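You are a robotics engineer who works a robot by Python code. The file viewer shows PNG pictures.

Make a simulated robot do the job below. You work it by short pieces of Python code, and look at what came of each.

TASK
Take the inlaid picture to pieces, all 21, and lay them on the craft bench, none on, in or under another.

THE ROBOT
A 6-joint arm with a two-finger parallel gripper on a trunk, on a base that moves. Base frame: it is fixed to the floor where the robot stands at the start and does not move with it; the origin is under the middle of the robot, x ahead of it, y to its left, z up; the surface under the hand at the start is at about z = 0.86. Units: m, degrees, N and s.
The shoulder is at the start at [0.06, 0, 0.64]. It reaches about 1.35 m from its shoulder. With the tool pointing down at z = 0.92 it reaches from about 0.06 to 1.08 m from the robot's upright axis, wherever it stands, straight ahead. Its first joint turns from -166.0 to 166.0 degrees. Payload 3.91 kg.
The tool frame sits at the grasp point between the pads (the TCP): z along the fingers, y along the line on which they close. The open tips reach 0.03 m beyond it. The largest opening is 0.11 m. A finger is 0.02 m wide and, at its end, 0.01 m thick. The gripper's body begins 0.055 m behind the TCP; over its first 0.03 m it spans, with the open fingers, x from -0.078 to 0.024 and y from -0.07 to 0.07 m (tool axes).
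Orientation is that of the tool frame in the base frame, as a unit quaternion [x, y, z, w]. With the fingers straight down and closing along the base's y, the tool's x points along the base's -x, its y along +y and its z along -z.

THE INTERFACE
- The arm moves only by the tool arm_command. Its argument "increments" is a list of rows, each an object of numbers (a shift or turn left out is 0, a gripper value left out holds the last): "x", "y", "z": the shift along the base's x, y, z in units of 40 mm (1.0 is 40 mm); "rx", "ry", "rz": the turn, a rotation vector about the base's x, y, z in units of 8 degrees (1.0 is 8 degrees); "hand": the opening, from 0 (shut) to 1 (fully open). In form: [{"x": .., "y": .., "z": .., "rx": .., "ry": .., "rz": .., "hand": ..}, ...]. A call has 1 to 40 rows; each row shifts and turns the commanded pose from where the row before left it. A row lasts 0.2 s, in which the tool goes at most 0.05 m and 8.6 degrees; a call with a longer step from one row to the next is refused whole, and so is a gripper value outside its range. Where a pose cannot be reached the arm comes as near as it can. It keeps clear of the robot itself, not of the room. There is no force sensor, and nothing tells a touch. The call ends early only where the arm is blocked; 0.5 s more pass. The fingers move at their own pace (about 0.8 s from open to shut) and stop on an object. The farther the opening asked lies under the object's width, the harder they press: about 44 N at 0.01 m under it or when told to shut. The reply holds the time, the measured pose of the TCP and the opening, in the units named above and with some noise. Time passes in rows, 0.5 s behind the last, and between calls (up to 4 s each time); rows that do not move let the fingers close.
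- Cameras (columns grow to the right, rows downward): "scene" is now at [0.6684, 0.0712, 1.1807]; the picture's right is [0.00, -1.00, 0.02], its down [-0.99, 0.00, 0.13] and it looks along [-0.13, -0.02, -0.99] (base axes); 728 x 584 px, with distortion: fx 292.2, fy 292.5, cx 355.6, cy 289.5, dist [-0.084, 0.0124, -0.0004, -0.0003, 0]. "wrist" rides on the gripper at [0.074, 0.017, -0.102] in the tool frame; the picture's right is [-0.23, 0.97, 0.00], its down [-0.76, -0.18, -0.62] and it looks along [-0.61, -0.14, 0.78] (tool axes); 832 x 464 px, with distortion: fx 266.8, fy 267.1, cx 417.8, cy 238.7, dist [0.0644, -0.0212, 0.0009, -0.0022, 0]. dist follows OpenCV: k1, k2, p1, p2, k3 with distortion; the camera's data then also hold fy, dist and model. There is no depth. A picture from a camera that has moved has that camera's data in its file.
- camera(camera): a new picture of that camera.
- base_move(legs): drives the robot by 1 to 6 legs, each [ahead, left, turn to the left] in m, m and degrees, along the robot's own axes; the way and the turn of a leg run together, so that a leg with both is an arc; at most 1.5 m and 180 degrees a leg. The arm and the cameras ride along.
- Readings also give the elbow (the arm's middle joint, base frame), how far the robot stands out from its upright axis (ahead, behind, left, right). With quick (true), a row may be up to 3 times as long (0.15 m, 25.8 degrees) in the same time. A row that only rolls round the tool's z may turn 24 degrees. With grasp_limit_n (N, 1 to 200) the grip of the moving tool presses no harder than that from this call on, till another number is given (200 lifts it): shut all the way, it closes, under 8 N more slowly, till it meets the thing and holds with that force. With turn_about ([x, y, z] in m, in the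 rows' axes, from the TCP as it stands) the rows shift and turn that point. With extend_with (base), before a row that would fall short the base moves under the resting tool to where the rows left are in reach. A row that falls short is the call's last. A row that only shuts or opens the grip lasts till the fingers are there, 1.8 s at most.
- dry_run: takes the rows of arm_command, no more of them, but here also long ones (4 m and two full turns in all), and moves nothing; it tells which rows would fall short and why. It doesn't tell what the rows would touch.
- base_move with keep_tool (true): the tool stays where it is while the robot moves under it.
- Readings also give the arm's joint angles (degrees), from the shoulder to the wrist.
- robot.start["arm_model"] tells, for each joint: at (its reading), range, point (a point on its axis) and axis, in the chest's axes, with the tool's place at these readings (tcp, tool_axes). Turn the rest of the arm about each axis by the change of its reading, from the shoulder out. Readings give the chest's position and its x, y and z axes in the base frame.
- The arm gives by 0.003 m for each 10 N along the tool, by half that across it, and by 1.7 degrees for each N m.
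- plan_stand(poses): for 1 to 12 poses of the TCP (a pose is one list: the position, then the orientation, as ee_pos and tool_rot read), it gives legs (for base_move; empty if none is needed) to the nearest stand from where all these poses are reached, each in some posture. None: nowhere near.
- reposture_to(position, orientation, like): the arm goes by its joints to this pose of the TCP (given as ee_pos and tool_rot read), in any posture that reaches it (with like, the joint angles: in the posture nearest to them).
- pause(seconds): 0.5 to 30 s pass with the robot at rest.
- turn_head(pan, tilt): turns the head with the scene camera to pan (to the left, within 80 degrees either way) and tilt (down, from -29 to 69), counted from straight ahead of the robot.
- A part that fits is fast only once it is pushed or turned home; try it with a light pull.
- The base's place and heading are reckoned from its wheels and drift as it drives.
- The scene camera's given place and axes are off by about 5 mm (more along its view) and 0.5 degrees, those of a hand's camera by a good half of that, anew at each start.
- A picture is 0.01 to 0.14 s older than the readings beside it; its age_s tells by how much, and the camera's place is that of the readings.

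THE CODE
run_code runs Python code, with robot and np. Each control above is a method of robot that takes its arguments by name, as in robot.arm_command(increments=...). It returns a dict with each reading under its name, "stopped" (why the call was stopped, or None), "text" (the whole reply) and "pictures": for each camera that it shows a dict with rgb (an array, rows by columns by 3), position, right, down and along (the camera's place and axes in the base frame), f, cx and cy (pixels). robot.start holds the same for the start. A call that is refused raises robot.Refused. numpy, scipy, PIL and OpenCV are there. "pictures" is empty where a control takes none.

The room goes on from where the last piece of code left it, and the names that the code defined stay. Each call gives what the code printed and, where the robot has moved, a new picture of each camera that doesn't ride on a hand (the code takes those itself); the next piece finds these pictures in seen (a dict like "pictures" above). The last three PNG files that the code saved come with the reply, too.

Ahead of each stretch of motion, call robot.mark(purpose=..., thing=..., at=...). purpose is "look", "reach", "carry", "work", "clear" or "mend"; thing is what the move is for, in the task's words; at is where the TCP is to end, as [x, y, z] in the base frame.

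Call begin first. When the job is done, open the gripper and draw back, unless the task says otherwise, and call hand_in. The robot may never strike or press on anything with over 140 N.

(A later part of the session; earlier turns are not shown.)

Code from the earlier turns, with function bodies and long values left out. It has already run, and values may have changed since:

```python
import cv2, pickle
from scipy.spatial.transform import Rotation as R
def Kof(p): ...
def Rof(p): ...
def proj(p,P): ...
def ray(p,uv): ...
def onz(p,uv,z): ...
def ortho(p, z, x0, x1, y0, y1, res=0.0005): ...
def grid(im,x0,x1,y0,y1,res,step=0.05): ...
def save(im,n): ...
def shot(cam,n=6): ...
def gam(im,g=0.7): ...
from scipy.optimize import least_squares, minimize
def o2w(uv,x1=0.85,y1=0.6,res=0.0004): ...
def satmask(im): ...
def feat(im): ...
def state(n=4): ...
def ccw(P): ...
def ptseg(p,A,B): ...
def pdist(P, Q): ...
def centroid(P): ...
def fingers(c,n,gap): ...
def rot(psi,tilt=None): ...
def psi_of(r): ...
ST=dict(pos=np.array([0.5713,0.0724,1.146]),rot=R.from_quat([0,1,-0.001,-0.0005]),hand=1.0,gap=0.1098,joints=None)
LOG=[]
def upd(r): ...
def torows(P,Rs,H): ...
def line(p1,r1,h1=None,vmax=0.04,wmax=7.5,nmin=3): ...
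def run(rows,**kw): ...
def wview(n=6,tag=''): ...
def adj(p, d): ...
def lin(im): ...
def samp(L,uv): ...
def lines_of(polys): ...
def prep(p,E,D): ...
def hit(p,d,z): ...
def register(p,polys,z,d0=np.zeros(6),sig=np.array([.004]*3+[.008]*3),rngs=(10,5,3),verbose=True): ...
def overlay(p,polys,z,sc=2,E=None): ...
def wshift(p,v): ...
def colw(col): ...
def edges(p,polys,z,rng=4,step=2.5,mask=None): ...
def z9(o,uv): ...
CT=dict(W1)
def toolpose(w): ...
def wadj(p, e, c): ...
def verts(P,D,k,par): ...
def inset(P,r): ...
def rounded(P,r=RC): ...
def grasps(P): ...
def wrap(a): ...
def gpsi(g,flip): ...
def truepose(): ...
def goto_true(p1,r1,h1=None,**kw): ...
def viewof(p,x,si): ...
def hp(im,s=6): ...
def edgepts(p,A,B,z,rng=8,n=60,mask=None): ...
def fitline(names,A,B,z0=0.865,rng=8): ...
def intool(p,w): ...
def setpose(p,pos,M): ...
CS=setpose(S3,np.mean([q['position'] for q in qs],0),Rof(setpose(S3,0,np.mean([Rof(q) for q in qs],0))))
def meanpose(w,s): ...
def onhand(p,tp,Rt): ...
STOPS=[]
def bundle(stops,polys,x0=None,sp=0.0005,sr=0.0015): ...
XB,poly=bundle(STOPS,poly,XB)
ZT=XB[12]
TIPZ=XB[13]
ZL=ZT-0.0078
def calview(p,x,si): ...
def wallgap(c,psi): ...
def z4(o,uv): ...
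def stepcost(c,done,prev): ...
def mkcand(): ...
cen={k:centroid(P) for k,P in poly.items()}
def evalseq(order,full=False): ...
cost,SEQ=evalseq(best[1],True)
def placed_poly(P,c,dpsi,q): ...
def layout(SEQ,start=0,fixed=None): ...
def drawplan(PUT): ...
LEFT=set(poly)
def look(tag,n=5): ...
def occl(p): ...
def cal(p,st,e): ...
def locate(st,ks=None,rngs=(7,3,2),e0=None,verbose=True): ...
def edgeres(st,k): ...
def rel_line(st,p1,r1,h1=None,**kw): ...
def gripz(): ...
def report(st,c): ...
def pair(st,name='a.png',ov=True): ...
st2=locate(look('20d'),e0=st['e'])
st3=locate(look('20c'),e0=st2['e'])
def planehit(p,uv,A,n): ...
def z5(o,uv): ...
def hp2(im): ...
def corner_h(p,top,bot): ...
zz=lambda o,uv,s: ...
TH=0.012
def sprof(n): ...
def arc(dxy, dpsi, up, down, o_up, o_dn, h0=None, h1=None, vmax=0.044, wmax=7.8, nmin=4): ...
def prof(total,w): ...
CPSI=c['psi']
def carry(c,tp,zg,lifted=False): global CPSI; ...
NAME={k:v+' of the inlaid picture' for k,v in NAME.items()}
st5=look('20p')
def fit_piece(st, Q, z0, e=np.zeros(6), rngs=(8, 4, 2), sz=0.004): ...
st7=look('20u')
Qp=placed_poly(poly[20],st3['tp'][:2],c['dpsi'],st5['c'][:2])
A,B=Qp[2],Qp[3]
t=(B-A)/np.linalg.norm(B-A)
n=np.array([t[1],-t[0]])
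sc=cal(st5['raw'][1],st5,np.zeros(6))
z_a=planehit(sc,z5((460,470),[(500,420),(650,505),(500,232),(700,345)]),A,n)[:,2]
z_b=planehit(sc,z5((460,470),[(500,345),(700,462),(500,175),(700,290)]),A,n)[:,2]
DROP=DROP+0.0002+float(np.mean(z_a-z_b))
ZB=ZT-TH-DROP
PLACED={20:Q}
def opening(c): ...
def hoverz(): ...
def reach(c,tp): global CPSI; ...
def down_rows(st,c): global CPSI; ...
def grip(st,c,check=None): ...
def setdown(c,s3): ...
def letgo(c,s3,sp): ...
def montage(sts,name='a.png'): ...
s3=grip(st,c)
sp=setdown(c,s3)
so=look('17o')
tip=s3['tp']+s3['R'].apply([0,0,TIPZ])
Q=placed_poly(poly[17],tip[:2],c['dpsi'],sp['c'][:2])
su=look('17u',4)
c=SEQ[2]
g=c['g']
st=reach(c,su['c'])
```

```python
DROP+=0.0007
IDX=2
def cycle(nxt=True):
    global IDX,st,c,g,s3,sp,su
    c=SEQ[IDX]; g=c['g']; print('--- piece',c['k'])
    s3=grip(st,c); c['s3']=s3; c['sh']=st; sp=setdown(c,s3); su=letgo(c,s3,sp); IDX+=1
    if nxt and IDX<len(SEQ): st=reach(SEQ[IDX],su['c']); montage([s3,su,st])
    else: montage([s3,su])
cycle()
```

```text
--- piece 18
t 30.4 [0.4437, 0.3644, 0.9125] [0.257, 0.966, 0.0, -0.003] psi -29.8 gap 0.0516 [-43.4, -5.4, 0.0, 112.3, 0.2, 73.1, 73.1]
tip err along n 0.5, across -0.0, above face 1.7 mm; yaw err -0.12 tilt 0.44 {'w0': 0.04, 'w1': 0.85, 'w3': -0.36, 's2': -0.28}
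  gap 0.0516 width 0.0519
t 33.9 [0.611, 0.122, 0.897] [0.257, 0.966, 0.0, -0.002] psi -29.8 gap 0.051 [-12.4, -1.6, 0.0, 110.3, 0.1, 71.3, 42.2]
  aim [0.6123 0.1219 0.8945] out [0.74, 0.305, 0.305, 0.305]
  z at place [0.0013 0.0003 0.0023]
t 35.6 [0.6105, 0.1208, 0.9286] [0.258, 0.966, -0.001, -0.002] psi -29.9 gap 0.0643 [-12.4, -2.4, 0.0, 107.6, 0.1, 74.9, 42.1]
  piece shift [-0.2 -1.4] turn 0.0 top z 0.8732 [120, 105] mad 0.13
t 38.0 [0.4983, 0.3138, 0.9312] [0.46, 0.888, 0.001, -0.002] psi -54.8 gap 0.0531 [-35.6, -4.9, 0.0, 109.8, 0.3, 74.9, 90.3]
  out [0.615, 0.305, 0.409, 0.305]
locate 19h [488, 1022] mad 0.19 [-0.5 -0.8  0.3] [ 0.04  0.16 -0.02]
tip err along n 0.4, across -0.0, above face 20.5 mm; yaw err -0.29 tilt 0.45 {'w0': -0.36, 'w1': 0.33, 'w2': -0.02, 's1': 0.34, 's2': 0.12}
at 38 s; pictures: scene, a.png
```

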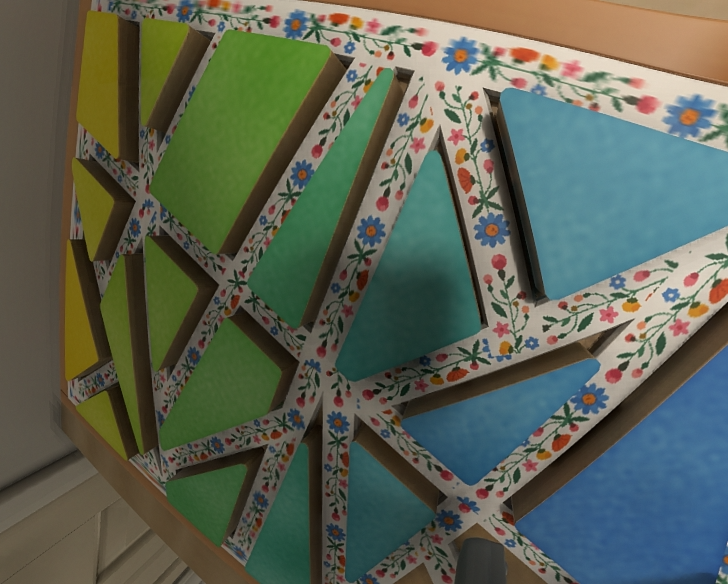

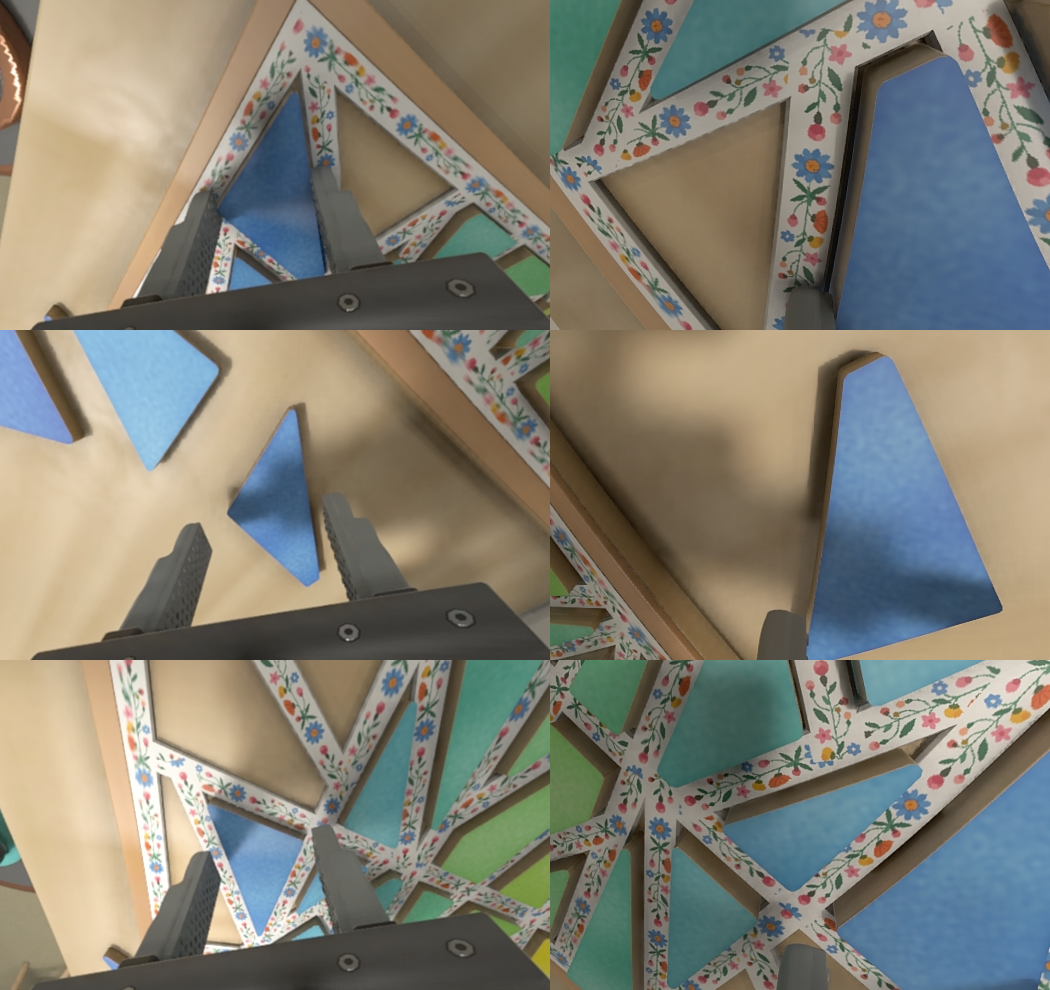

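```python
cycle()
```

```text
--- piece 19
t 39.9 [0.4989, 0.315, 0.9122] [0.46, 0.888, 0.003, -0.002] psi -54.8 gap 0.0456 [-35.7, -4.5, 0.0, 111.5, 0.3, 72.7, 90.4]
tip err along n 0.5, across 0.7, above face 1.3 mm; yaw err -0.23 tilt 0.36 {'w0': -0.73, 'w1': 0.65, 'w2': 0.25}
  gap 0.0456 width 0.0466
t 43.4 [0.7051, 0.1748, 0.8949] [0.459, 0.888, 0.001, 0.001] psi -54.7 gap 0.0455 [-15.2, 7.8, 0.0, 99.4, 0.1, 72.3, 69.9]
  aim [0.7039 0.175  0.8941] out [0.821, 0.305, 0.305, 0.305]
  z at place [-0.001   0.      0.0006]
t 45.2 [0.7039, 0.1757, 0.9277] [0.459, 0.888, 0.0, 0.0] psi -54.7 gap 0.0586 [-15.2, 7.3, 0.0, 96.6, 0.0, 75.8, 69.9]
  piece shift [0.2 0.1] turn -0.1 top z 0.8729 [87, 94] mad 0.12
t 48.2 [0.5473, 0.3179, 0.9306] [0.843, 0.538, 0.0, 0.001] psi -114.9 gap 0.0307 [-33.2, -0.9, 0.0, 105.6, -0.3, 75.0, 148.2]
  out [0.618, 0.305, 0.403, 0.305]
locate 16h [500, 505] mad 1.07 [-1.7  0.2  0.5] [ 0.64 -0.24 -0.52]
tip err along n 2.1, across -0.0, above face 20.6 mm; yaw err -0.67 tilt 0.61 {'w0': 0.88, 'w2': 0.96, 's0': -0.01, 's2': -0.21}
at 48 s; pictures: scene, a.png
```

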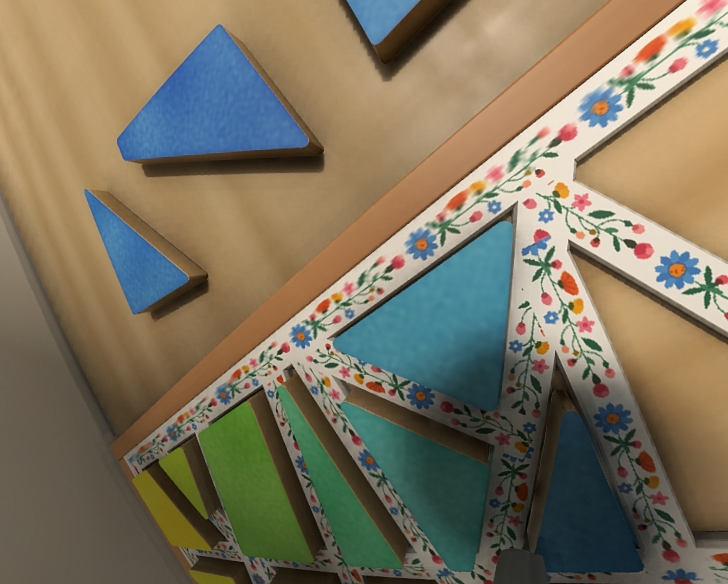

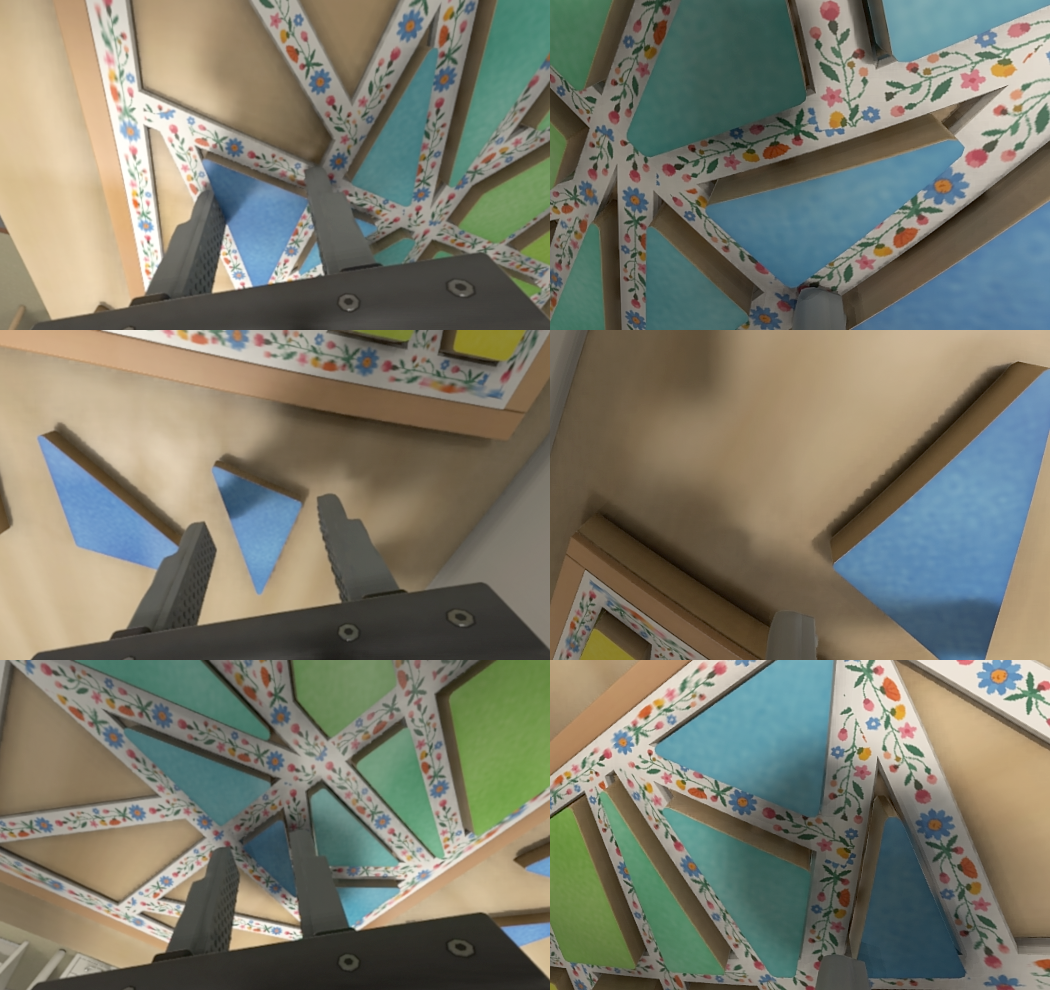

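```python
print([ (l['head pan, tilt']) for l in LOG])
st_b=locate(look('16h2')); report(st_b,SEQ[IDX])
def single(st,j,ks=None):
    p=st['raw'][j]; polys={k:poly[k] for k in (ks or LEFT) if np.linalg.norm(cen[k]-st['c'][:2])<0.2}; D=lines_of(polys); e=st['e'].copy(); sig=np.array([.003,.003,.003,.01,.01,.01])
    for rng in(6,3,2):
        E=edges(cal(p,st,e),polys,ZT,rng,step=3); O=prep(p,E,D)
        f=lambda x: np.r_[((hit(cal(p,st,x),O['d'],ZT)-O['m'])*O['n']).sum(1)*O['sc'],x/sig]
        e=least_squares(f,e,loss='soft_l1',f_scale=0.4,x_scale=sig).x
    print(p['tag'],len(E),'mad %.2f'%np.median(abs(f(e)[:-6])),np.round(e[:3]*1e3,1),np.round(np.degrees(e[3:]),2)); return e
for s_ in(st,st_b): single(s_,0); single(s_,1); print(np.round((s_['ps']-s_['c'])*1e3,1).tolist())
w=robot.camera(camera='wrist')['pictures']['wrist']; s_=robot.camera(camera='scene')['pictures']['scene']; q=intool(s_,w); print(q['position'],q['along'],q['right'],CS['position'],CS['along'],CS['right'])
save(overlay(st_b['cal'][0],{k:poly[k] for k in LEFT},ZT,2)[0:700],'a.png'); save(overlay(st_b['cal'][1],{k:poly[k] for k in LEFT},ZT,2)[300:],'b.png')
```

```text
[[21.9, 9.9], [21.9, 9.9], [21.9, 9.9], [21.9, 9.9], [21.9, 9.9], [21.9, 9.9], [21.9, 9.9], [21.9, 9.9], [21.9, 9.9], [21.9, 9.9], [21.9, 9.9], [21.9, 9.9], [21.9, 9.9], [21.9, 9.9], [21.9, 9.9], [21.9, 9.9], [21.9, 9.9], [21.9, 9.9], [21.9, 9.9], [21.9, 9.9], [21.9, 9.9], [21.9, 9.9], [21.9, 9.9]]
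locate 16h2 [499, 547] mad 1.03 [-1.8  0.3  0.5] [ 0.47 -0.19 -0.54]
tip err along n 2.2, across -0.0, above face 20.7 mm; yaw err -0.69 tilt 0.44 {'w0': 1.09, 'w2': 1.03, 's0': -0.43, 's1': 0.58, 's2': -0.12}
W16h 499 mad 0.13 [-0.6 -0.5  0.4] [-0.02  0.06 -0.05]
S16h 539 mad 0.12 [-2.6  0.1  0.9] [ 0.32 -0.05 -0.04]
[[-1.8, -0.9, 0.5], [1.0, 0.6, -0.0], [0.8, 0.3, -0.5]]
W16h2 501 mad 0.13 [-0.6 -0.5  0.4] [-0.04  0.07 -0.06]
S16h2 538 mad 0.11 [-2.6  0.1  0.9] [ 0.32 -0.05 -0.05]
[[-1.8, -0.9, 0.5], [1.0, 0.6, -0.0], [0.8, 0.3, -0.5]]
[-0.0915138   0.03797962 -0.04045715] [0.17308601 0.36945692 0.91298566] [-2.21910281e-04 -9.26962137e-01  3.75154831e-01] [-0.09414304  0.03604523 -0.04103897] [0.17288567 0.36905651 0.91318554] [-8.64613880e-04 -9.27089388e-01  3.74839325e-01]
at 48 s; pictures: a.png, b.png
```

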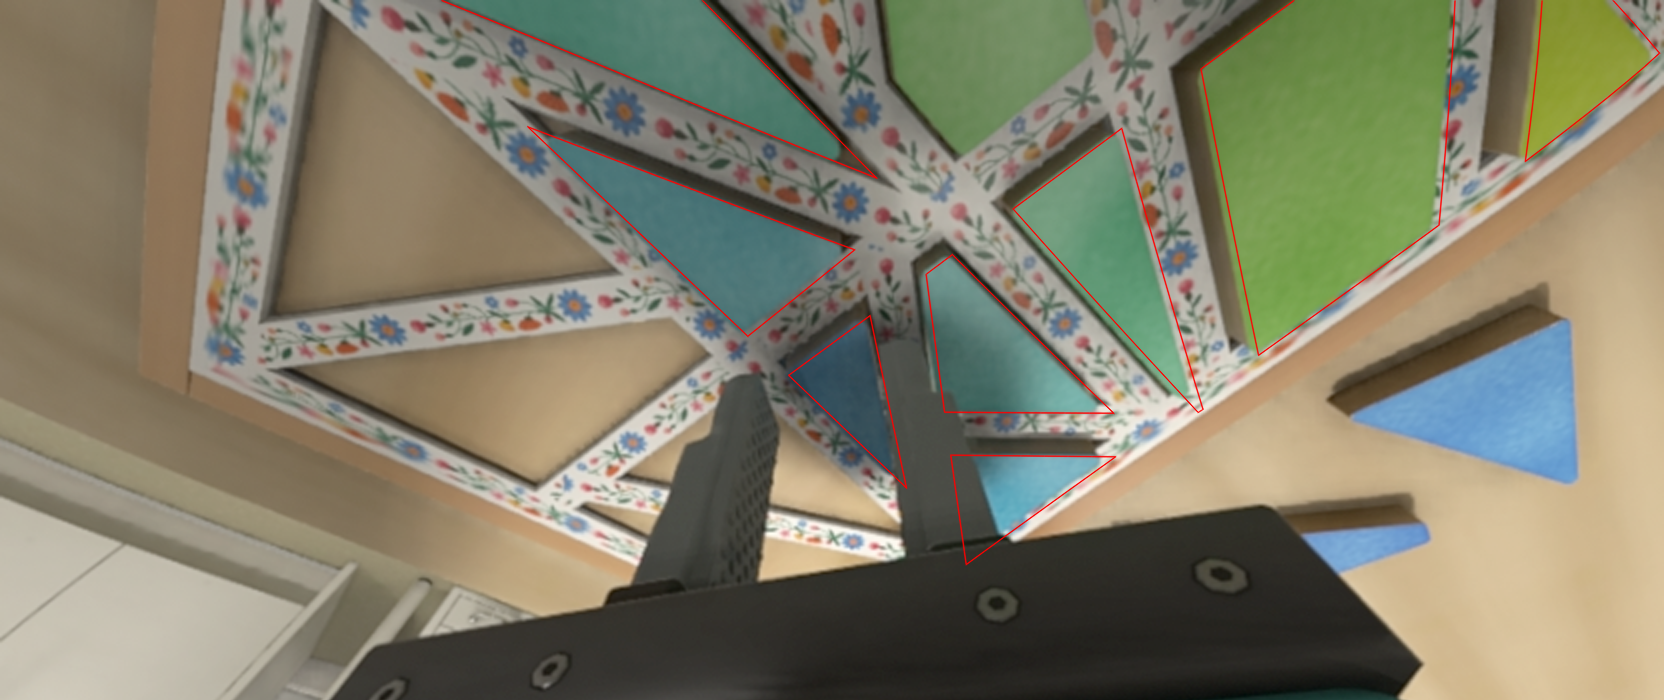

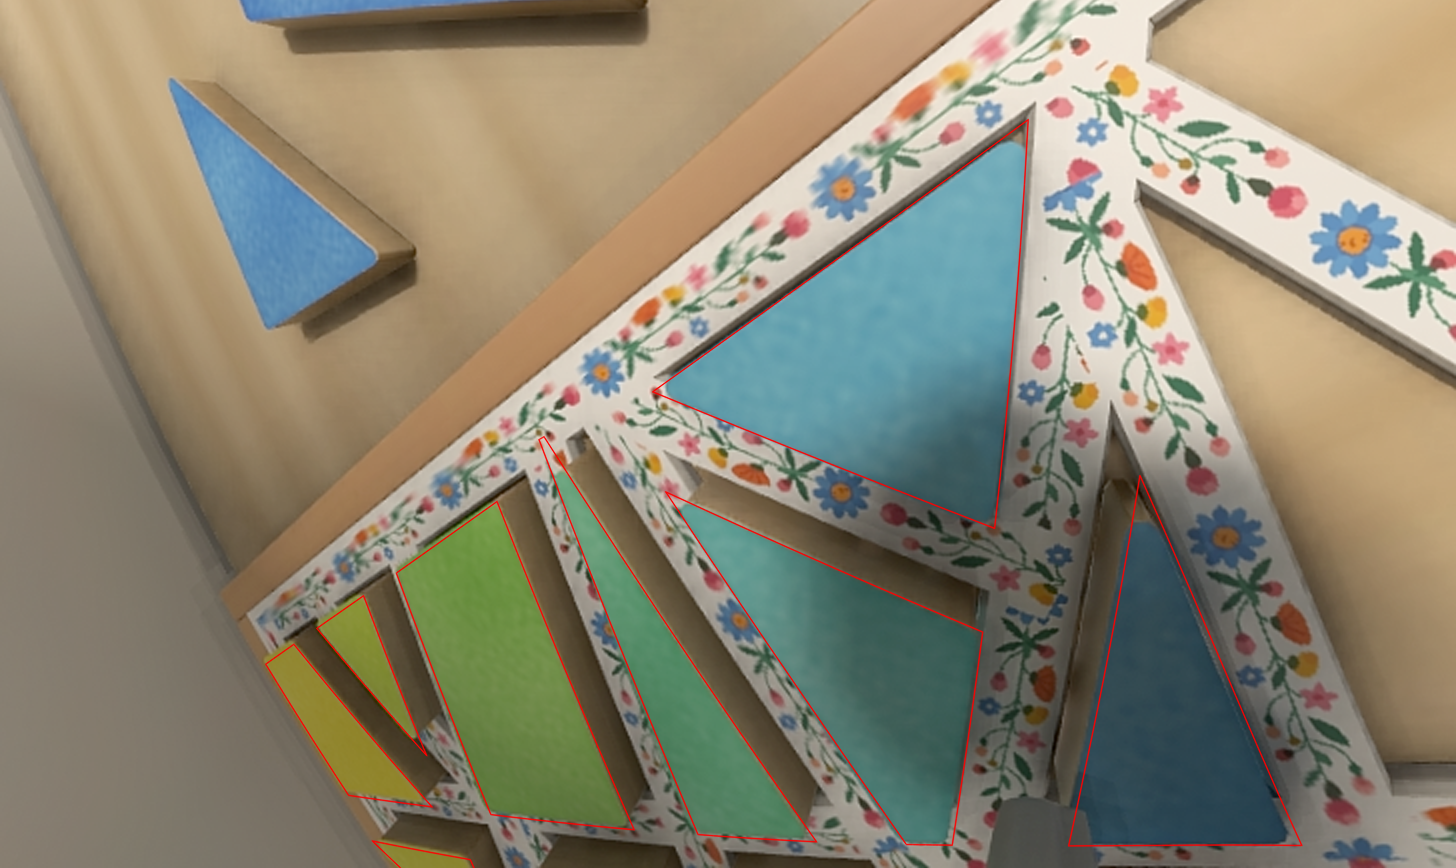

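```python
def fingerview(st,name):
    ims=[]
    for j,(cam,x) in enumerate(((CT,XB[:6]),(CS,XB[6:12]))):
        p=st['raw'][j]; cc=adj(cam,x); g2=(p['gap']+XB[15])/2
        u0=proj(cc,[[0,g2 if j else 0,TIPZ]])[0]; o=np.array([int(u0[0])-50,min(int(u0[1])-50,p['rgb'].shape[0]-100)])
        im=cv2.resize(gam(p['rgb'][o[1]:o[1]+100,o[0]:o[0]+100],0.5),None,fx=7,fy=7,interpolation=cv2.INTER_CUBIC)
        for s in(-1,1):
            x_=XB[14]*(-1 if j else 1); u=proj(cc,[[x_,s*g2,TIPZ-0.01],[x_,s*g2,TIPZ],[x_,s*(g2+0.006),TIPZ]])
            if (u>0).all(): cv2.polylines(im,[np.round((u-o+0.5)*7-0.5).astype(np.int32)],False,(255,0,0),1)
        ims.append(im)
    save(np.hstack(ims),name)
fingerview(st_b,'a.png')
def restop(s_,ks,sep=False):
    polys={k:poly[k] for k in ks if np.linalg.norm(cen[k]-s_['c'][:2])<0.25}
    s_['LEFT']=set(ks); views=[]
    for j,p in enumerate(s_['raw']):
        e=single(s_,j,ks) if sep else s_['e']
        views.append((p,edges(cal(p,s_,e),polys,ZT,2,step=3)))
    s_['views']=views; return s_
allk=set(poly)
EXTRA=[restop(st2,allk,True),restop(SEQ[2]['sh'],allk-{20,17},True),restop(SEQ[3]['sh'],allk-{20,17,18},True),restop(st_b,LEFT,True)]
XB2,poly2=bundle(STOPS+EXTRA,poly,XB,sp=0.0007,sr=0.0015)
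for k in sorted(LEFT): print(k,np.round((poly2[k]-poly[k])*1e3,1).tolist())
```

```text
W20d 548 mad 0.16 [-0.4 -0.8 -0.7] [ 0.11 -0.04  0.05]
S20d 439 mad 0.07 [-0.5 -0.6  0.1] [ 0.12  0.13 -0.02]
W18h 164 mad 0.15 [-0.4 -1.7  0.1] [0.16 0.1  0.09]
S18h 596 mad 0.16 [-0.1 -1.2  0.5] [ 0.13  0.08 -0.01]
W19h 490 mad 0.11 [-0.6 -0.5  0.5] [-0.19  0.15 -0.09]
S19h 1022 mad 0.15 [-0.5 -0.8  0.4] [ 0.11  0.18 -0.04]
W16h2 501 mad 0.13 [-0.6 -0.5  0.4] [-0.04  0.07 -0.06]
S16h2 538 mad 0.11 [-2.6  0.1  0.9] [ 0.32 -0.05 -0.05]
mad px 0.139 tips res [ 0.3  0.3  0.1  0.3  0.1 -0.1 -0.5 -0.4 -0.2  0.2  0.   0.   0.  -0.3
  0.1 -0.3  0.1 -0.   0.1 -0.5 -0.1  0.2]
wrist [2.87 1.74 2.96] [-0.19 -0.26 -0.  ] sd [0.18 1.24 1.57] [0.04 0.07 0.07]
scene [-4.28  7.55  5.73] [0.28 0.22 0.13]
ztop,tipz,hw,gapoff,bias [890.61, 28.18, 9.66, 1.84, 0.02, 0.07] sd [2.03 1.99 0.09 0.21 0.04 0.04]
 stop 0 [ 0.5   1.65 -0.34] [ 0.03 -0.06  0.07]
 stop 1 [ 1.18  0.47 -0.86] [-0.04 -0.17  0.04]
 stop 2 [-0.17 -0.58  0.18] [-0.02  0.06  0.06]
 stop 3 [-0.13 -0.42  0.07] [-0.    0.03  0.07]
 stop 4 [ 0.2  -1.11  0.3 ] [ 0.06 -0.02  0.01]
 stop 5 [-0.09 -0.57  0.18] [0.01 0.08 0.02]
 stop 6 [-1.51  0.56  0.46] [ 0.04 -0.1  -0.38]
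1 [[0.0, -0.5], [-0.1, -0.3], [-0.1, -0.6]]
2 [[-0.1, -0.4], [0.0, -0.1], [-0.2, -0.1]]
3 [[0.0, -0.1], [0.0, 0.1], [0.1, 0.1], [-0.1, -0.1]]
4 [[0.2, -0.5], [0.0, -0.5], [-0.1, -0.7]]
5 [[0.8, -1.3], [0.0, -0.2], [-0.0, -0.3]]
6 [[0.1, 0.0], [0.2, 0.1], [0.1, 0.1]]
7 [[0.2, -0.4], [0.3, -0.1], [0.0, -0.1]]
8 [[0.3, -0.0], [0.4, 0.2], [0.3, 0.1], [0.1, -0.2]]
9 [[0.3, -0.3], [0.1, -0.1], [0.2, -0.1], [0.2, -0.2], [0.4, -0.1]]
10 [[0.3, -0.1], [0.4, 0.1], [0.4, 0.0], [0.3, -0.1]]
11 [[0.4, -0.5], [0.3, 0.1], [0.2, -0.4], [0.2, -0.5]]
12 [[0.3, -0.0], [0.3, -0.0], [0.2, -0.1], [0.5, -0.7]]
13 [[0.5, -0.4], [0.3, -0.1], [0.4, -0.1]]
14 [[0.4, -0.1], [0.4, 0.0], [0.4, 0.0], [0.4, -0.1]]
15 [[0.4, 0.1], [0.3, 0.1], [0.7, 0.0]]
16 [[0.4, -0.2], [0.5, 0.0], [0.4, -0.2]]
at 48 s; pictures: a.png
```

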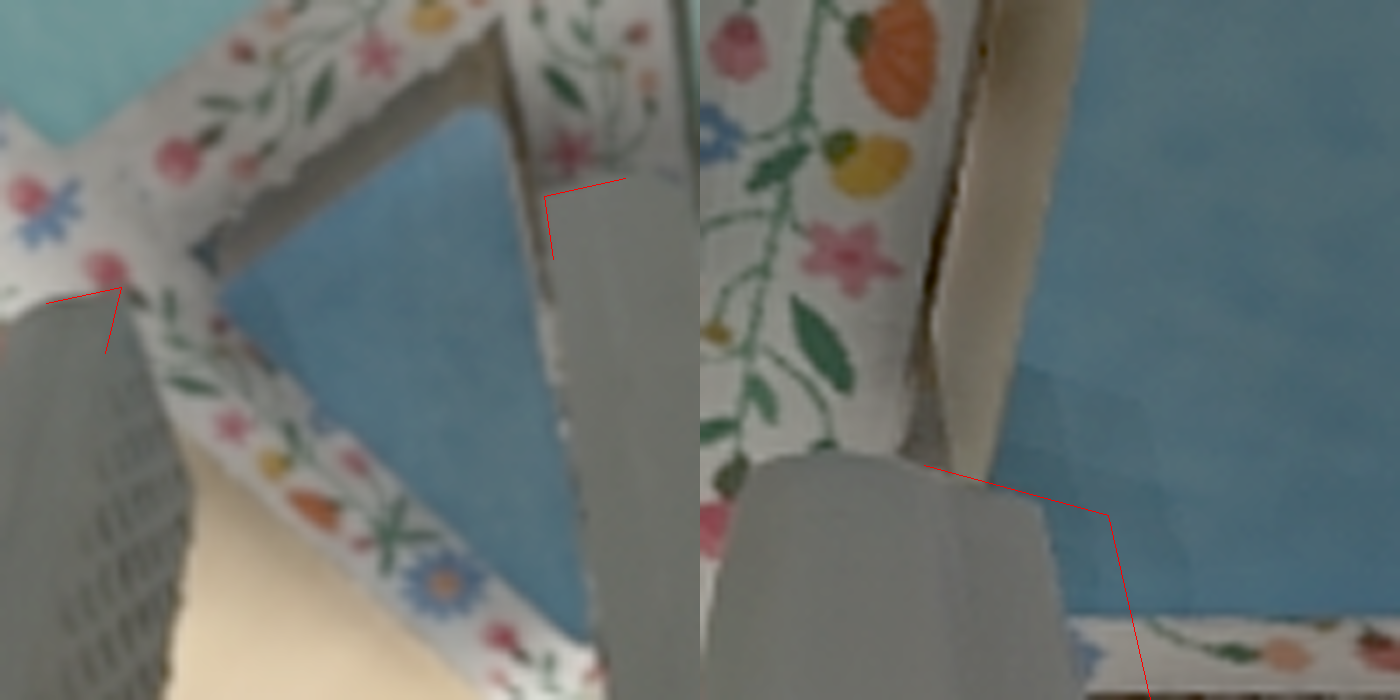

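```python
def locate(st,ks=None,rngs=(7,3,2),e0=None,verbose=True):
    ks=LEFT if ks is None else ks
    polys={k:poly[k] for k in ks if np.linalg.norm(cen[k]-st['c'][:2])<0.2}; D=lines_of(polys)
    sig=np.array([.002,.002,.0007,.0015,.0015,.003]); mu=np.array([0,0,0.0002,0.0008,0.0015,0]); e=np.zeros(6) if e0 is None else e0.copy(); p=st['raw'][0]
    for rng in rngs:
        E=edges(cal(p,st,e),polys,ZT,rng,step=3); O=prep(p,E,D)
        f=lambda x: np.r_[((hit(cal(p,st,x),O['d'],ZT)-O['m'])*O['n']).sum(1)*O['sc'],(x-mu)/sig*1.5]
        e=least_squares(f,e,loss='soft_l1',f_scale=0.5,x_scale=sig).x
    st['e']=e; st['E']=E; st['cal']=[cal(q,st,e) for q in st['raw']]
    st['tp']=st['c']+e[:3]; st['R']=R.from_rotvec(e[3:])*R.from_matrix(st['Rt']); st['Os']=[(p,O)]; st['mad']=np.median(abs(f(e)[:-6]))
    if verbose: print('locate',st['tag'],len(E),'mad %.2f'%st['mad'],np.round(e[:3]*1e3,1),np.round(np.degrees(e[3:]),2))
    return st
for s_,cc,ks in((SEQ[2]['sh'],SEQ[2],allk-{20,17}),(SEQ[3]['sh'],SEQ[3],allk-{20,17,18}),(SEQ[3]['s3'],SEQ[3],allk-{20,17,18})): report(locate(dict(s_),ks),cc)
st=locate(st_b); report(st,SEQ[IDX])
def gview(st,c,name,z=None):
    # top view round the grasp with the planned fingers
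    g=c['g']; res=0.00015; b=(g['c'][0]-0.06,g['c'][0]+0.06,g['c'][1]-0.06,g['c'][1]+0.06)
    im=gam(ortho(st['cal'][0],ZT,*b,res=res),0.6); f=lambda Q: np.round(np.c_[(b[3]-Q[:,1])/res,(b[1]-Q[:,0])/res]*16).astype(np.int32)
    for k in LEFT: cv2.polylines(im,[f(rounded(poly[k]))],True,(255,0,0),1,cv2.LINE_AA,4)
    for F in fingers(g['c'],g['n'],opening(c)): cv2.polylines(im,[f(F)],True,(255,255,0),1,cv2.LINE_AA,4)
    save(im,name)
gview(st,SEQ[IDX],'a.png')
```

```text
locate 18h 163 mad 0.16 [-0.5 -1.6  0.1] [0.05 0.09 0.06]
tip err along n 0.1, across 0.9, above face 19.8 mm; yaw err -0.04 tilt 0.32 {'w0': 0.05, 'w1': 0.16, 'w3': 0.08}
locate 19h 489 mad 0.13 [-0.6 -0.6  0.3] [-0.07  0.12 -0.04]
tip err along n 0.4, across 0.0, above face 20.5 mm; yaw err -0.31 tilt 0.36 {'w0': -0.36, 'w1': 0.31, 'w2': 0.07}
locate 19c 446 mad 0.09 [-1.1 -1.3  0.7] [0.01 0.14 0.11]
tip err along n 0.4, across 0.7, above face 1.4 mm; yaw err -0.15 tilt 0.37 {'w0': -0.67, 'w1': 0.65, 'w2': 0.11}
locate 16h2 501 mad 0.14 [-0.6 -0.6  0.4] [ 0.02  0.06 -0.06]
tip err along n 0.7, across 0.5, above face 20.6 mm; yaw err -0.21 tilt 0.11 {'w0': 0.06, 'w2': -0.07}
at 48 s; pictures: a.png
```

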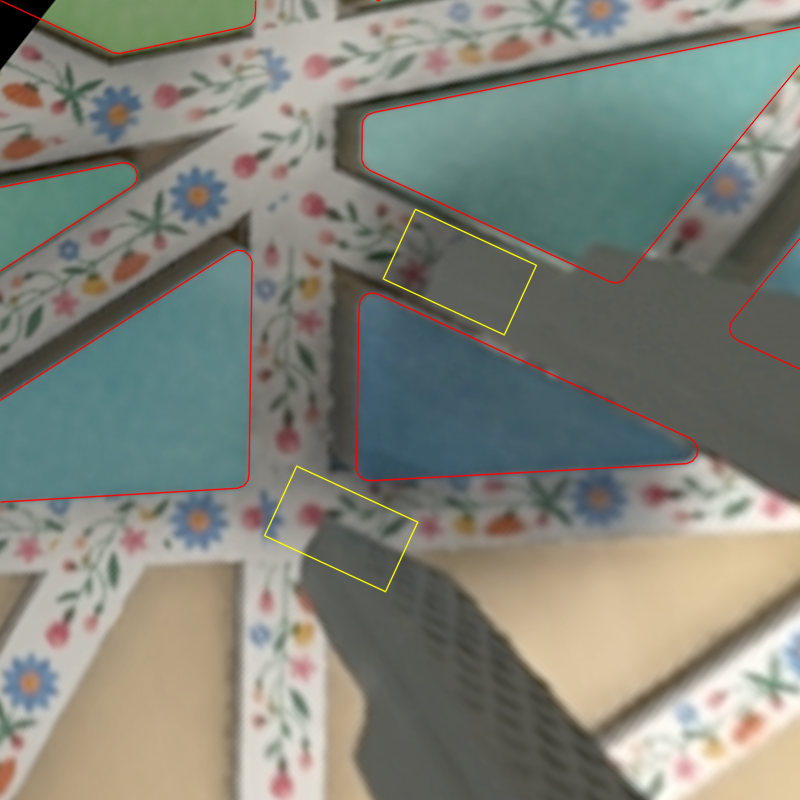

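```python
def fit_piece(st,Q,z0,e=np.zeros(6),rngs=(8,4,2),sz=0.004):
    c0=centroid(Q); x=np.array([0,0,0,z0]); p=cal(st['raw'][0],st,e)
    mk=lambda x: placed_poly(Q,c0,np.degrees(x[2]),c0+x[:2])
    for rng in rngs:
        P={0:mk(x)}; E=edges(p,P,x[3],rng)
        if len(E)<6: print('  piece not found'); return None
        O=prep(p,E,lines_of(P))
        def f(y):
            D=lines_of({0:mk(y)}); m=np.array([D[k][0] for k in O['keys']]); n=np.array([D[k][2] for k in O['keys']])
            return np.r_[((hit(p,O['d'],y[3])-m)*n).sum(1)*O['sc'],y[0]/0.005,y[1]/0.005,y[2]/0.05,(y[3]-z0)/sz]
        x=least_squares(f,x,loss='soft_l1',f_scale=0.4,x_scale=[1e-3,1e-3,1e-2,1e-3]).x
    print('  piece shift',np.round(x[:2]*1e3,1),'turn %.1f top z %.4f'%(np.degrees(x[2]),x[3]),len(E),'mad %.2f'%np.median(abs(f(x))))
    return mk(x),x[3]
def cycle(nxt=True):
    global IDX,st,c,g,s3,sp,su
    c=SEQ[IDX]; g=c['g']; print('--- piece',c['k']); assert st['mad']<0.4
    s3=grip(st,c); c['s3']=s3; c['sh']=st; sp=setdown(c,s3); su=letgo(c,s3,sp); IDX+=1
    if nxt and IDX<len(SEQ): st=reach(SEQ[IDX],su['c']); montage([s3,su]); gview(st,SEQ[IDX],'b.png')
    else: montage([s3,su])
cycle()
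```

```text
--- piece 16
t 49.5 [0.5496, 0.3172, 0.9113] [0.843, 0.538, 0.0, 0.001] psi -114.9 gap 0.0307 [-33.1, -0.3, 0.0, 107.2, -0.3, 72.9, 148.1]
tip err along n -0.9, across -0.4, above face 0.0 mm; yaw err -0.20 tilt 0.19 {'w0': 0.04, 'w2': -0.12}
t 50.6 [0.5483, 0.3167, 0.9115] [0.843, 0.538, 0.0, 0.001] psi -114.9 gap 0.0252 [-33.0, -0.3, 0.0, 107.2, -0.1, 73.0, 148.0]
tip err along n -1.0, across 0.0, above face 0.4 mm; yaw err -0.20 tilt 0.13 {'w0': -0.12, 'w2': -1.48}
  gap 0.0252 width 0.0262
t 53.8 [0.5923, 0.0676, 0.8963] [0.793, 0.61, 0.0, 0.0] psi -104.9 gap 0.0254 [-7.2, -4.4, 0.0, 113.2, 0.0, 71.0, 112.0]
  aim [0.5922 0.0672 0.8932] out [0.653, 0.305, 0.305, 0.305]
  z at place [-0.      0.0005  0.0029]
t 56.0 [0.5928, 0.0682, 0.9266] [0.793, 0.61, 0.0, 0.0] psi -104.9 gap 0.0382 [-7.2, -5.0, 0.0, 110.3, 0.0, 74.6, 112.0]
  piece shift [ 0.6 -0.8] turn -0.3 top z 0.8739 43 mad 0.04
t 59.6 [0.6176, 0.3585, 0.9307] [0.735, 0.678, 0.001, 0.0] psi -94.6 gap 0.0405 [-32.8, 6.7, 0.0, 97.0, 0.0, 75.9, 127.5]
  out [0.68, 0.305, 0.457, 0.305]
locate 9h 632 mad 0.10 [-1.4 -0.6  0.2] [-0.03 -0.03 -0.03]
tip err along n 1.4, across 0.5, above face 19.4 mm; yaw err -0.21 tilt 0.12 {'w0': -0.09, 'w1': -0.01, 'w2': 0.17, 'w4': 0.12}
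at 60 s; pictures: scene, a.png, b.png
```

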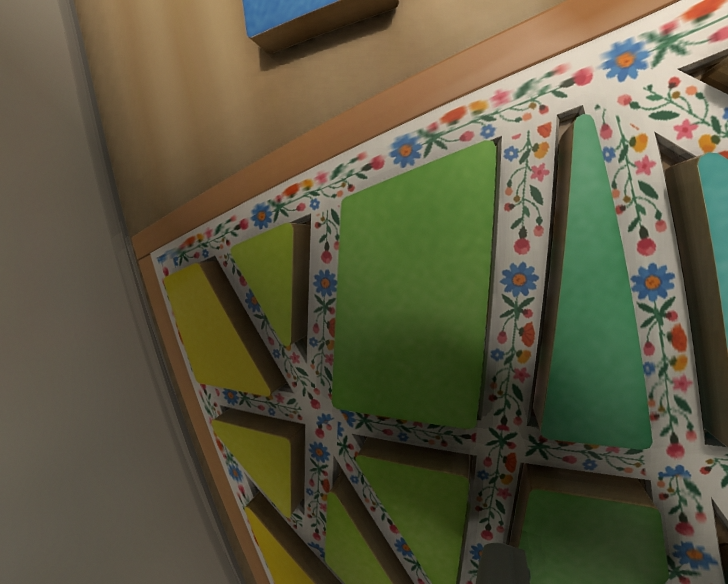

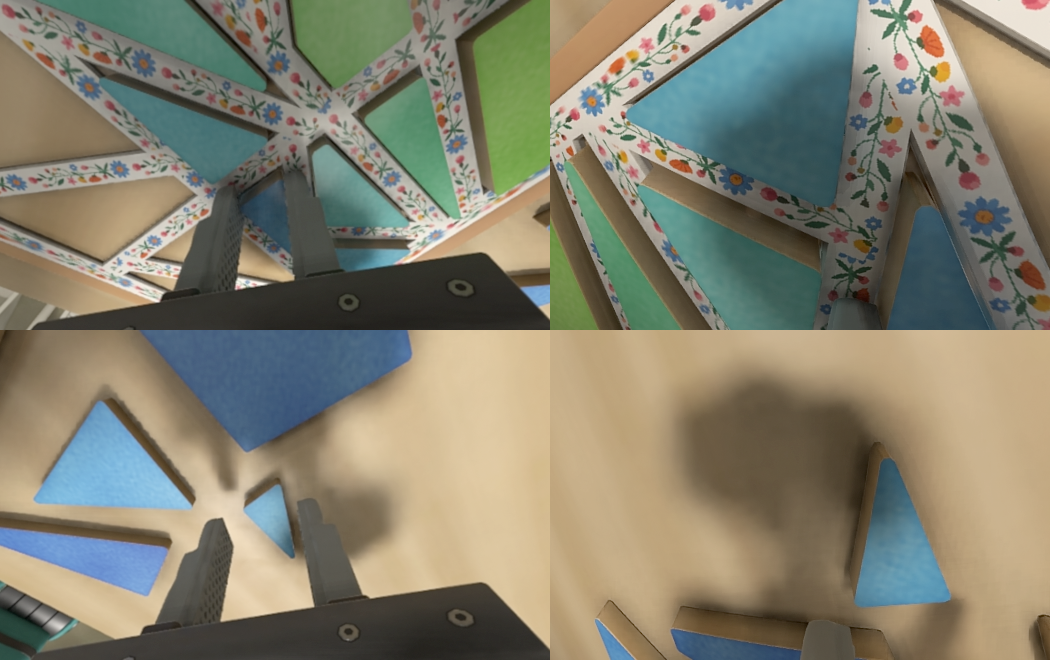

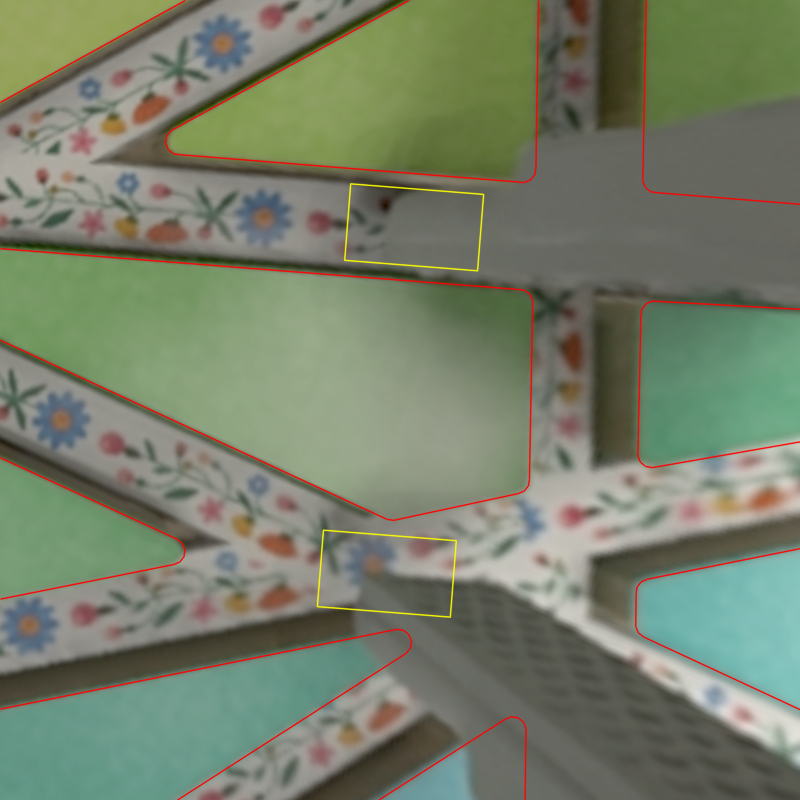

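```python
def down_rows(st,c):
    g=c['g']; tip=st['tp']+st['R'].apply([0,0,TIPZ]); d=g['c']-tip[:2]; dz=tip[2]-(ZL+0.0013); dpsi=wrap(c['psi']-psi_of(st['R']))
    L=np.linalg.norm(d); d=d*max(0,L-min(0.0005,0.5*L))/max(L,1e-9)
    if abs(dpsi)<0.4: dpsi=0
    assert L<0.006 and 0.012<dz<0.03 and abs(dpsi)<3,(d,dz,dpsi)
    return [dict(x=float(d[0]*a/0.04),y=float(d[1]*a/0.04),z=float(-z/0.04),rz=float(dpsi*a/8)) for a,z in zip([0.6,0.4,0,0],prof(dz,[3,7,7,3]))]
cycle()
```

```text
--- piece 9
t 60.8 [0.6174, 0.3603, 0.9126] [0.735, 0.678, 0.001, 0.0] psi -94.6 gap 0.0405 [-32.8, 7.1, 0.0, 98.4, 0.0, 74.2, 127.5]
tip err along n 0.3, across -0.4, above face 1.5 mm; yaw err -0.20 tilt 0.07 {'w1': -0.03, 'w2': 0.14, 'w3': 0.14, 'w4': 0.09}
t 61.4 [0.6169, 0.3591, 0.9125] [0.735, 0.678, 0.0, 0.0] psi -94.6 gap 0.0349 [-32.8, 7.1, 0.0, 98.3, 0.0, 74.4, 127.5]
tip err along n 0.5, across -0.2, above face 2.1 mm; yaw err -0.21 tilt 0.10 {'w1': 0.05, 'w2': -0.2, 'w3': -0.05, 'w4': 0.36}
  gap 0.0349 width 0.0361
t 65.0 [0.7647, 0.0793, 0.8967] [0.735, 0.678, 0.001, 0.001] psi -94.6 gap 0.0351 [-6.5, 11.8, 0.0, 94.2, -0.1, 73.7, 101.1]
  aim [0.7629 0.0794 0.8949] out [0.823, 0.305, 0.305, 0.305]
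  z at place [0.     0.0004 0.0016]
t 66.8 [0.7651, 0.0788, 0.9297] [0.735, 0.678, 0.0, 0.001] psi -94.6 gap 0.0481 [-6.5, 11.3, 0.0, 91.4, -0.1, 77.1, 101.2]
  piece shift [ 0.1 -0.2] turn -0.1 top z 0.8742 109 mad 0.08
t 70.2 [0.6015, 0.4527, 0.932] [0.843, 0.538, 0.001, 0.003] psi -114.9 gap 0.0481 [-40.0, 10.7, 0.0, 91.8, -0.3, 77.0, 155.0]
  out [0.672, 0.305, 0.537, 0.305]
locate 11h 471 mad 0.15 [-1.3 -1.   0.2] [0.01 0.08 0.  ]
tip err along n 1.1, across -0.6, above face 20.5 mm; yaw err -0.23 tilt 0.22 {'w0': -0.06, 'w1': -0.06, 'w2': 0.13, 'w3': 0.11}
at 70 s; pictures: scene, a.png, b.png
```

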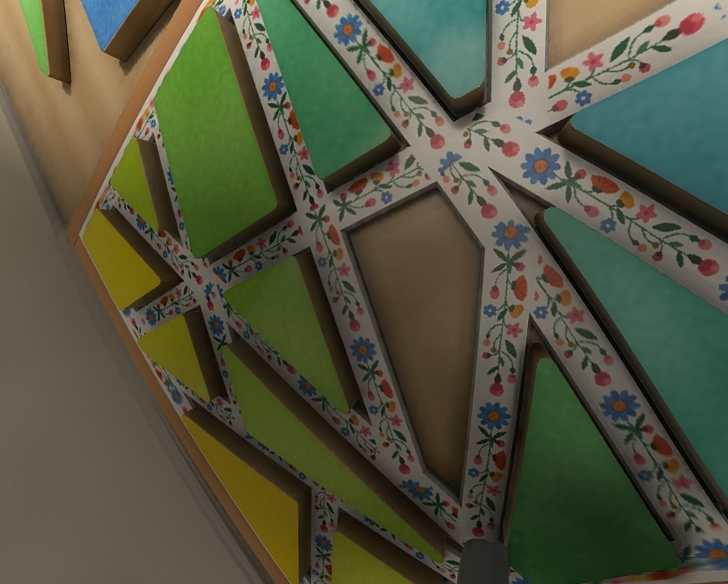

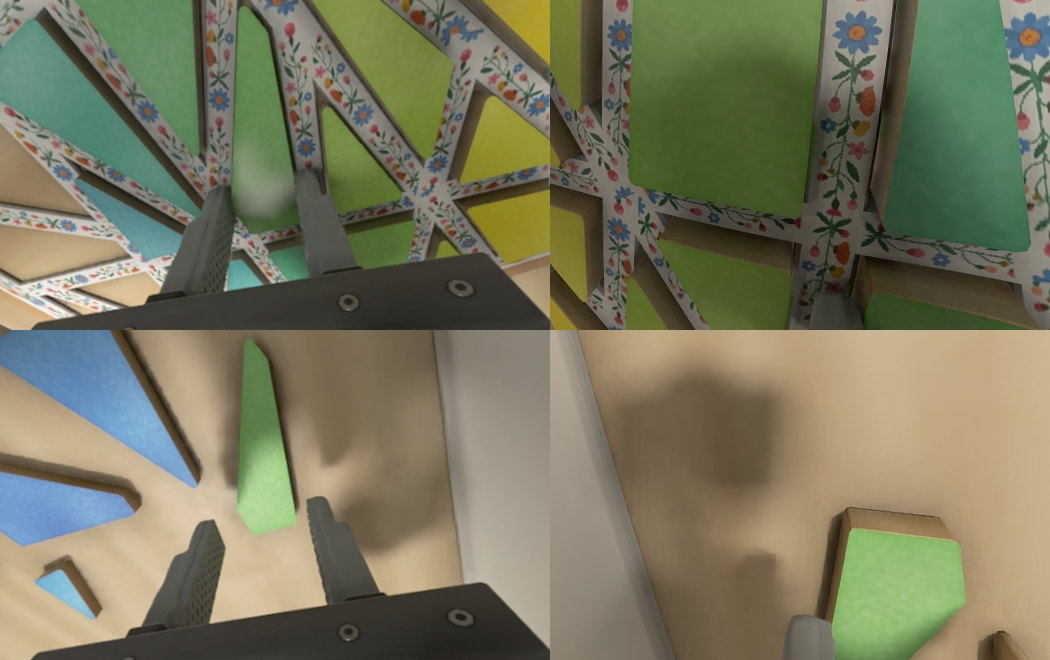

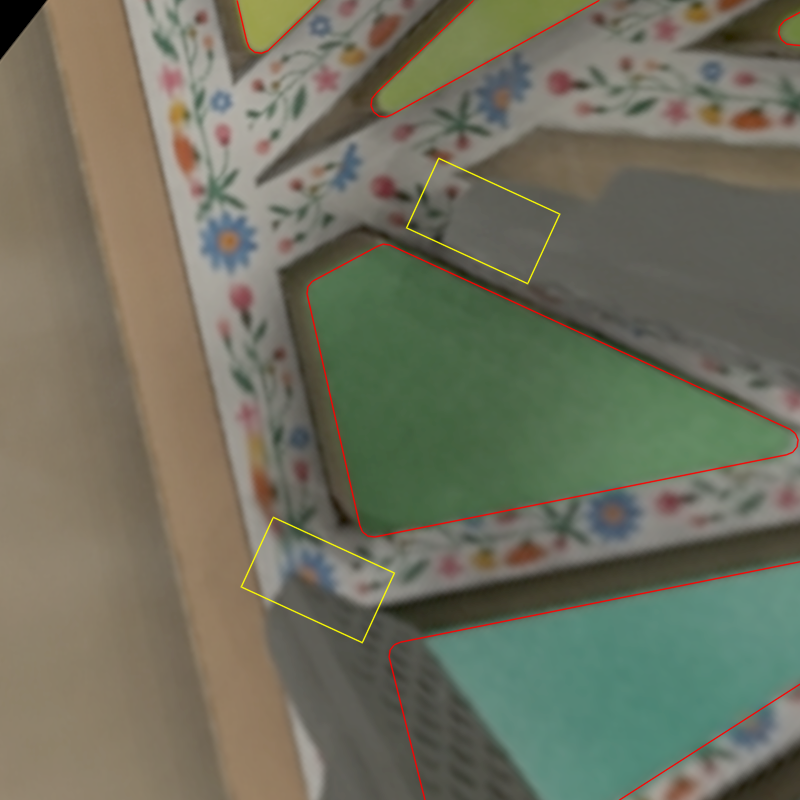

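```python
cycle()
```

```text
--- piece 11
t 72.2 [0.6012, 0.4509, 0.9126] [0.844, 0.537, 0.0, 0.003] psi -115.1 gap 0.0398 [-39.9, 11.0, 0.0, 93.5, -0.3, 75.3, 155.0]
tip err along n 0.9, across 0.9, above face 0.8 mm; yaw err -0.29 tilt 0.33 {'w0': 0.51, 'w2': -0.32, 'w3': 0.75}
  gap 0.0398 width 0.0410
t 76.3 [0.5403, 0.0308, 0.8954] [0.747, 0.664, 0.002, 0.0] psi -96.7 gap 0.0398 [-3.7, -9.8, 0.0, 118.3, 0.1, 71.1, 100.3]
  aim [0.5379 0.0314 0.8936] out [0.599, 0.305, 0.305, 0.305]
  z at place [0.0013 0.0009 0.0016]
t 78.7 [0.5403, 0.032, 0.9273] [0.747, 0.664, 0.001, 0.0] psi -96.7 gap 0.0531 [-3.8, -10.4, 0.0, 115.4, 0.1, 74.8, 100.5]
  piece shift [-0.6  1. ] turn 0.4 top z 0.8733 69 mad 0.04
t 82.4 [0.5484, 0.4397, 0.9302] [0.636, 0.772, 0.003, -0.001] psi -79.0 gap 0.0469 [-42.0, 6.2, 0.0, 97.6, 0.1, 75.7, 121.0]
  out [0.633, 0.305, 0.541, 0.305]
locate 12h 337 mad 0.10 [-0.8 -1.2  0.1] [0.02 0.06 0.06]
tip err along n -0.4, across 0.6, above face 19.7 mm; yaw err -0.37 tilt 0.32 {'w1': 0.01, 'w2': 0.01, 'w3': -0.03}
at 82 s; pictures: scene, a.png, b.png
```

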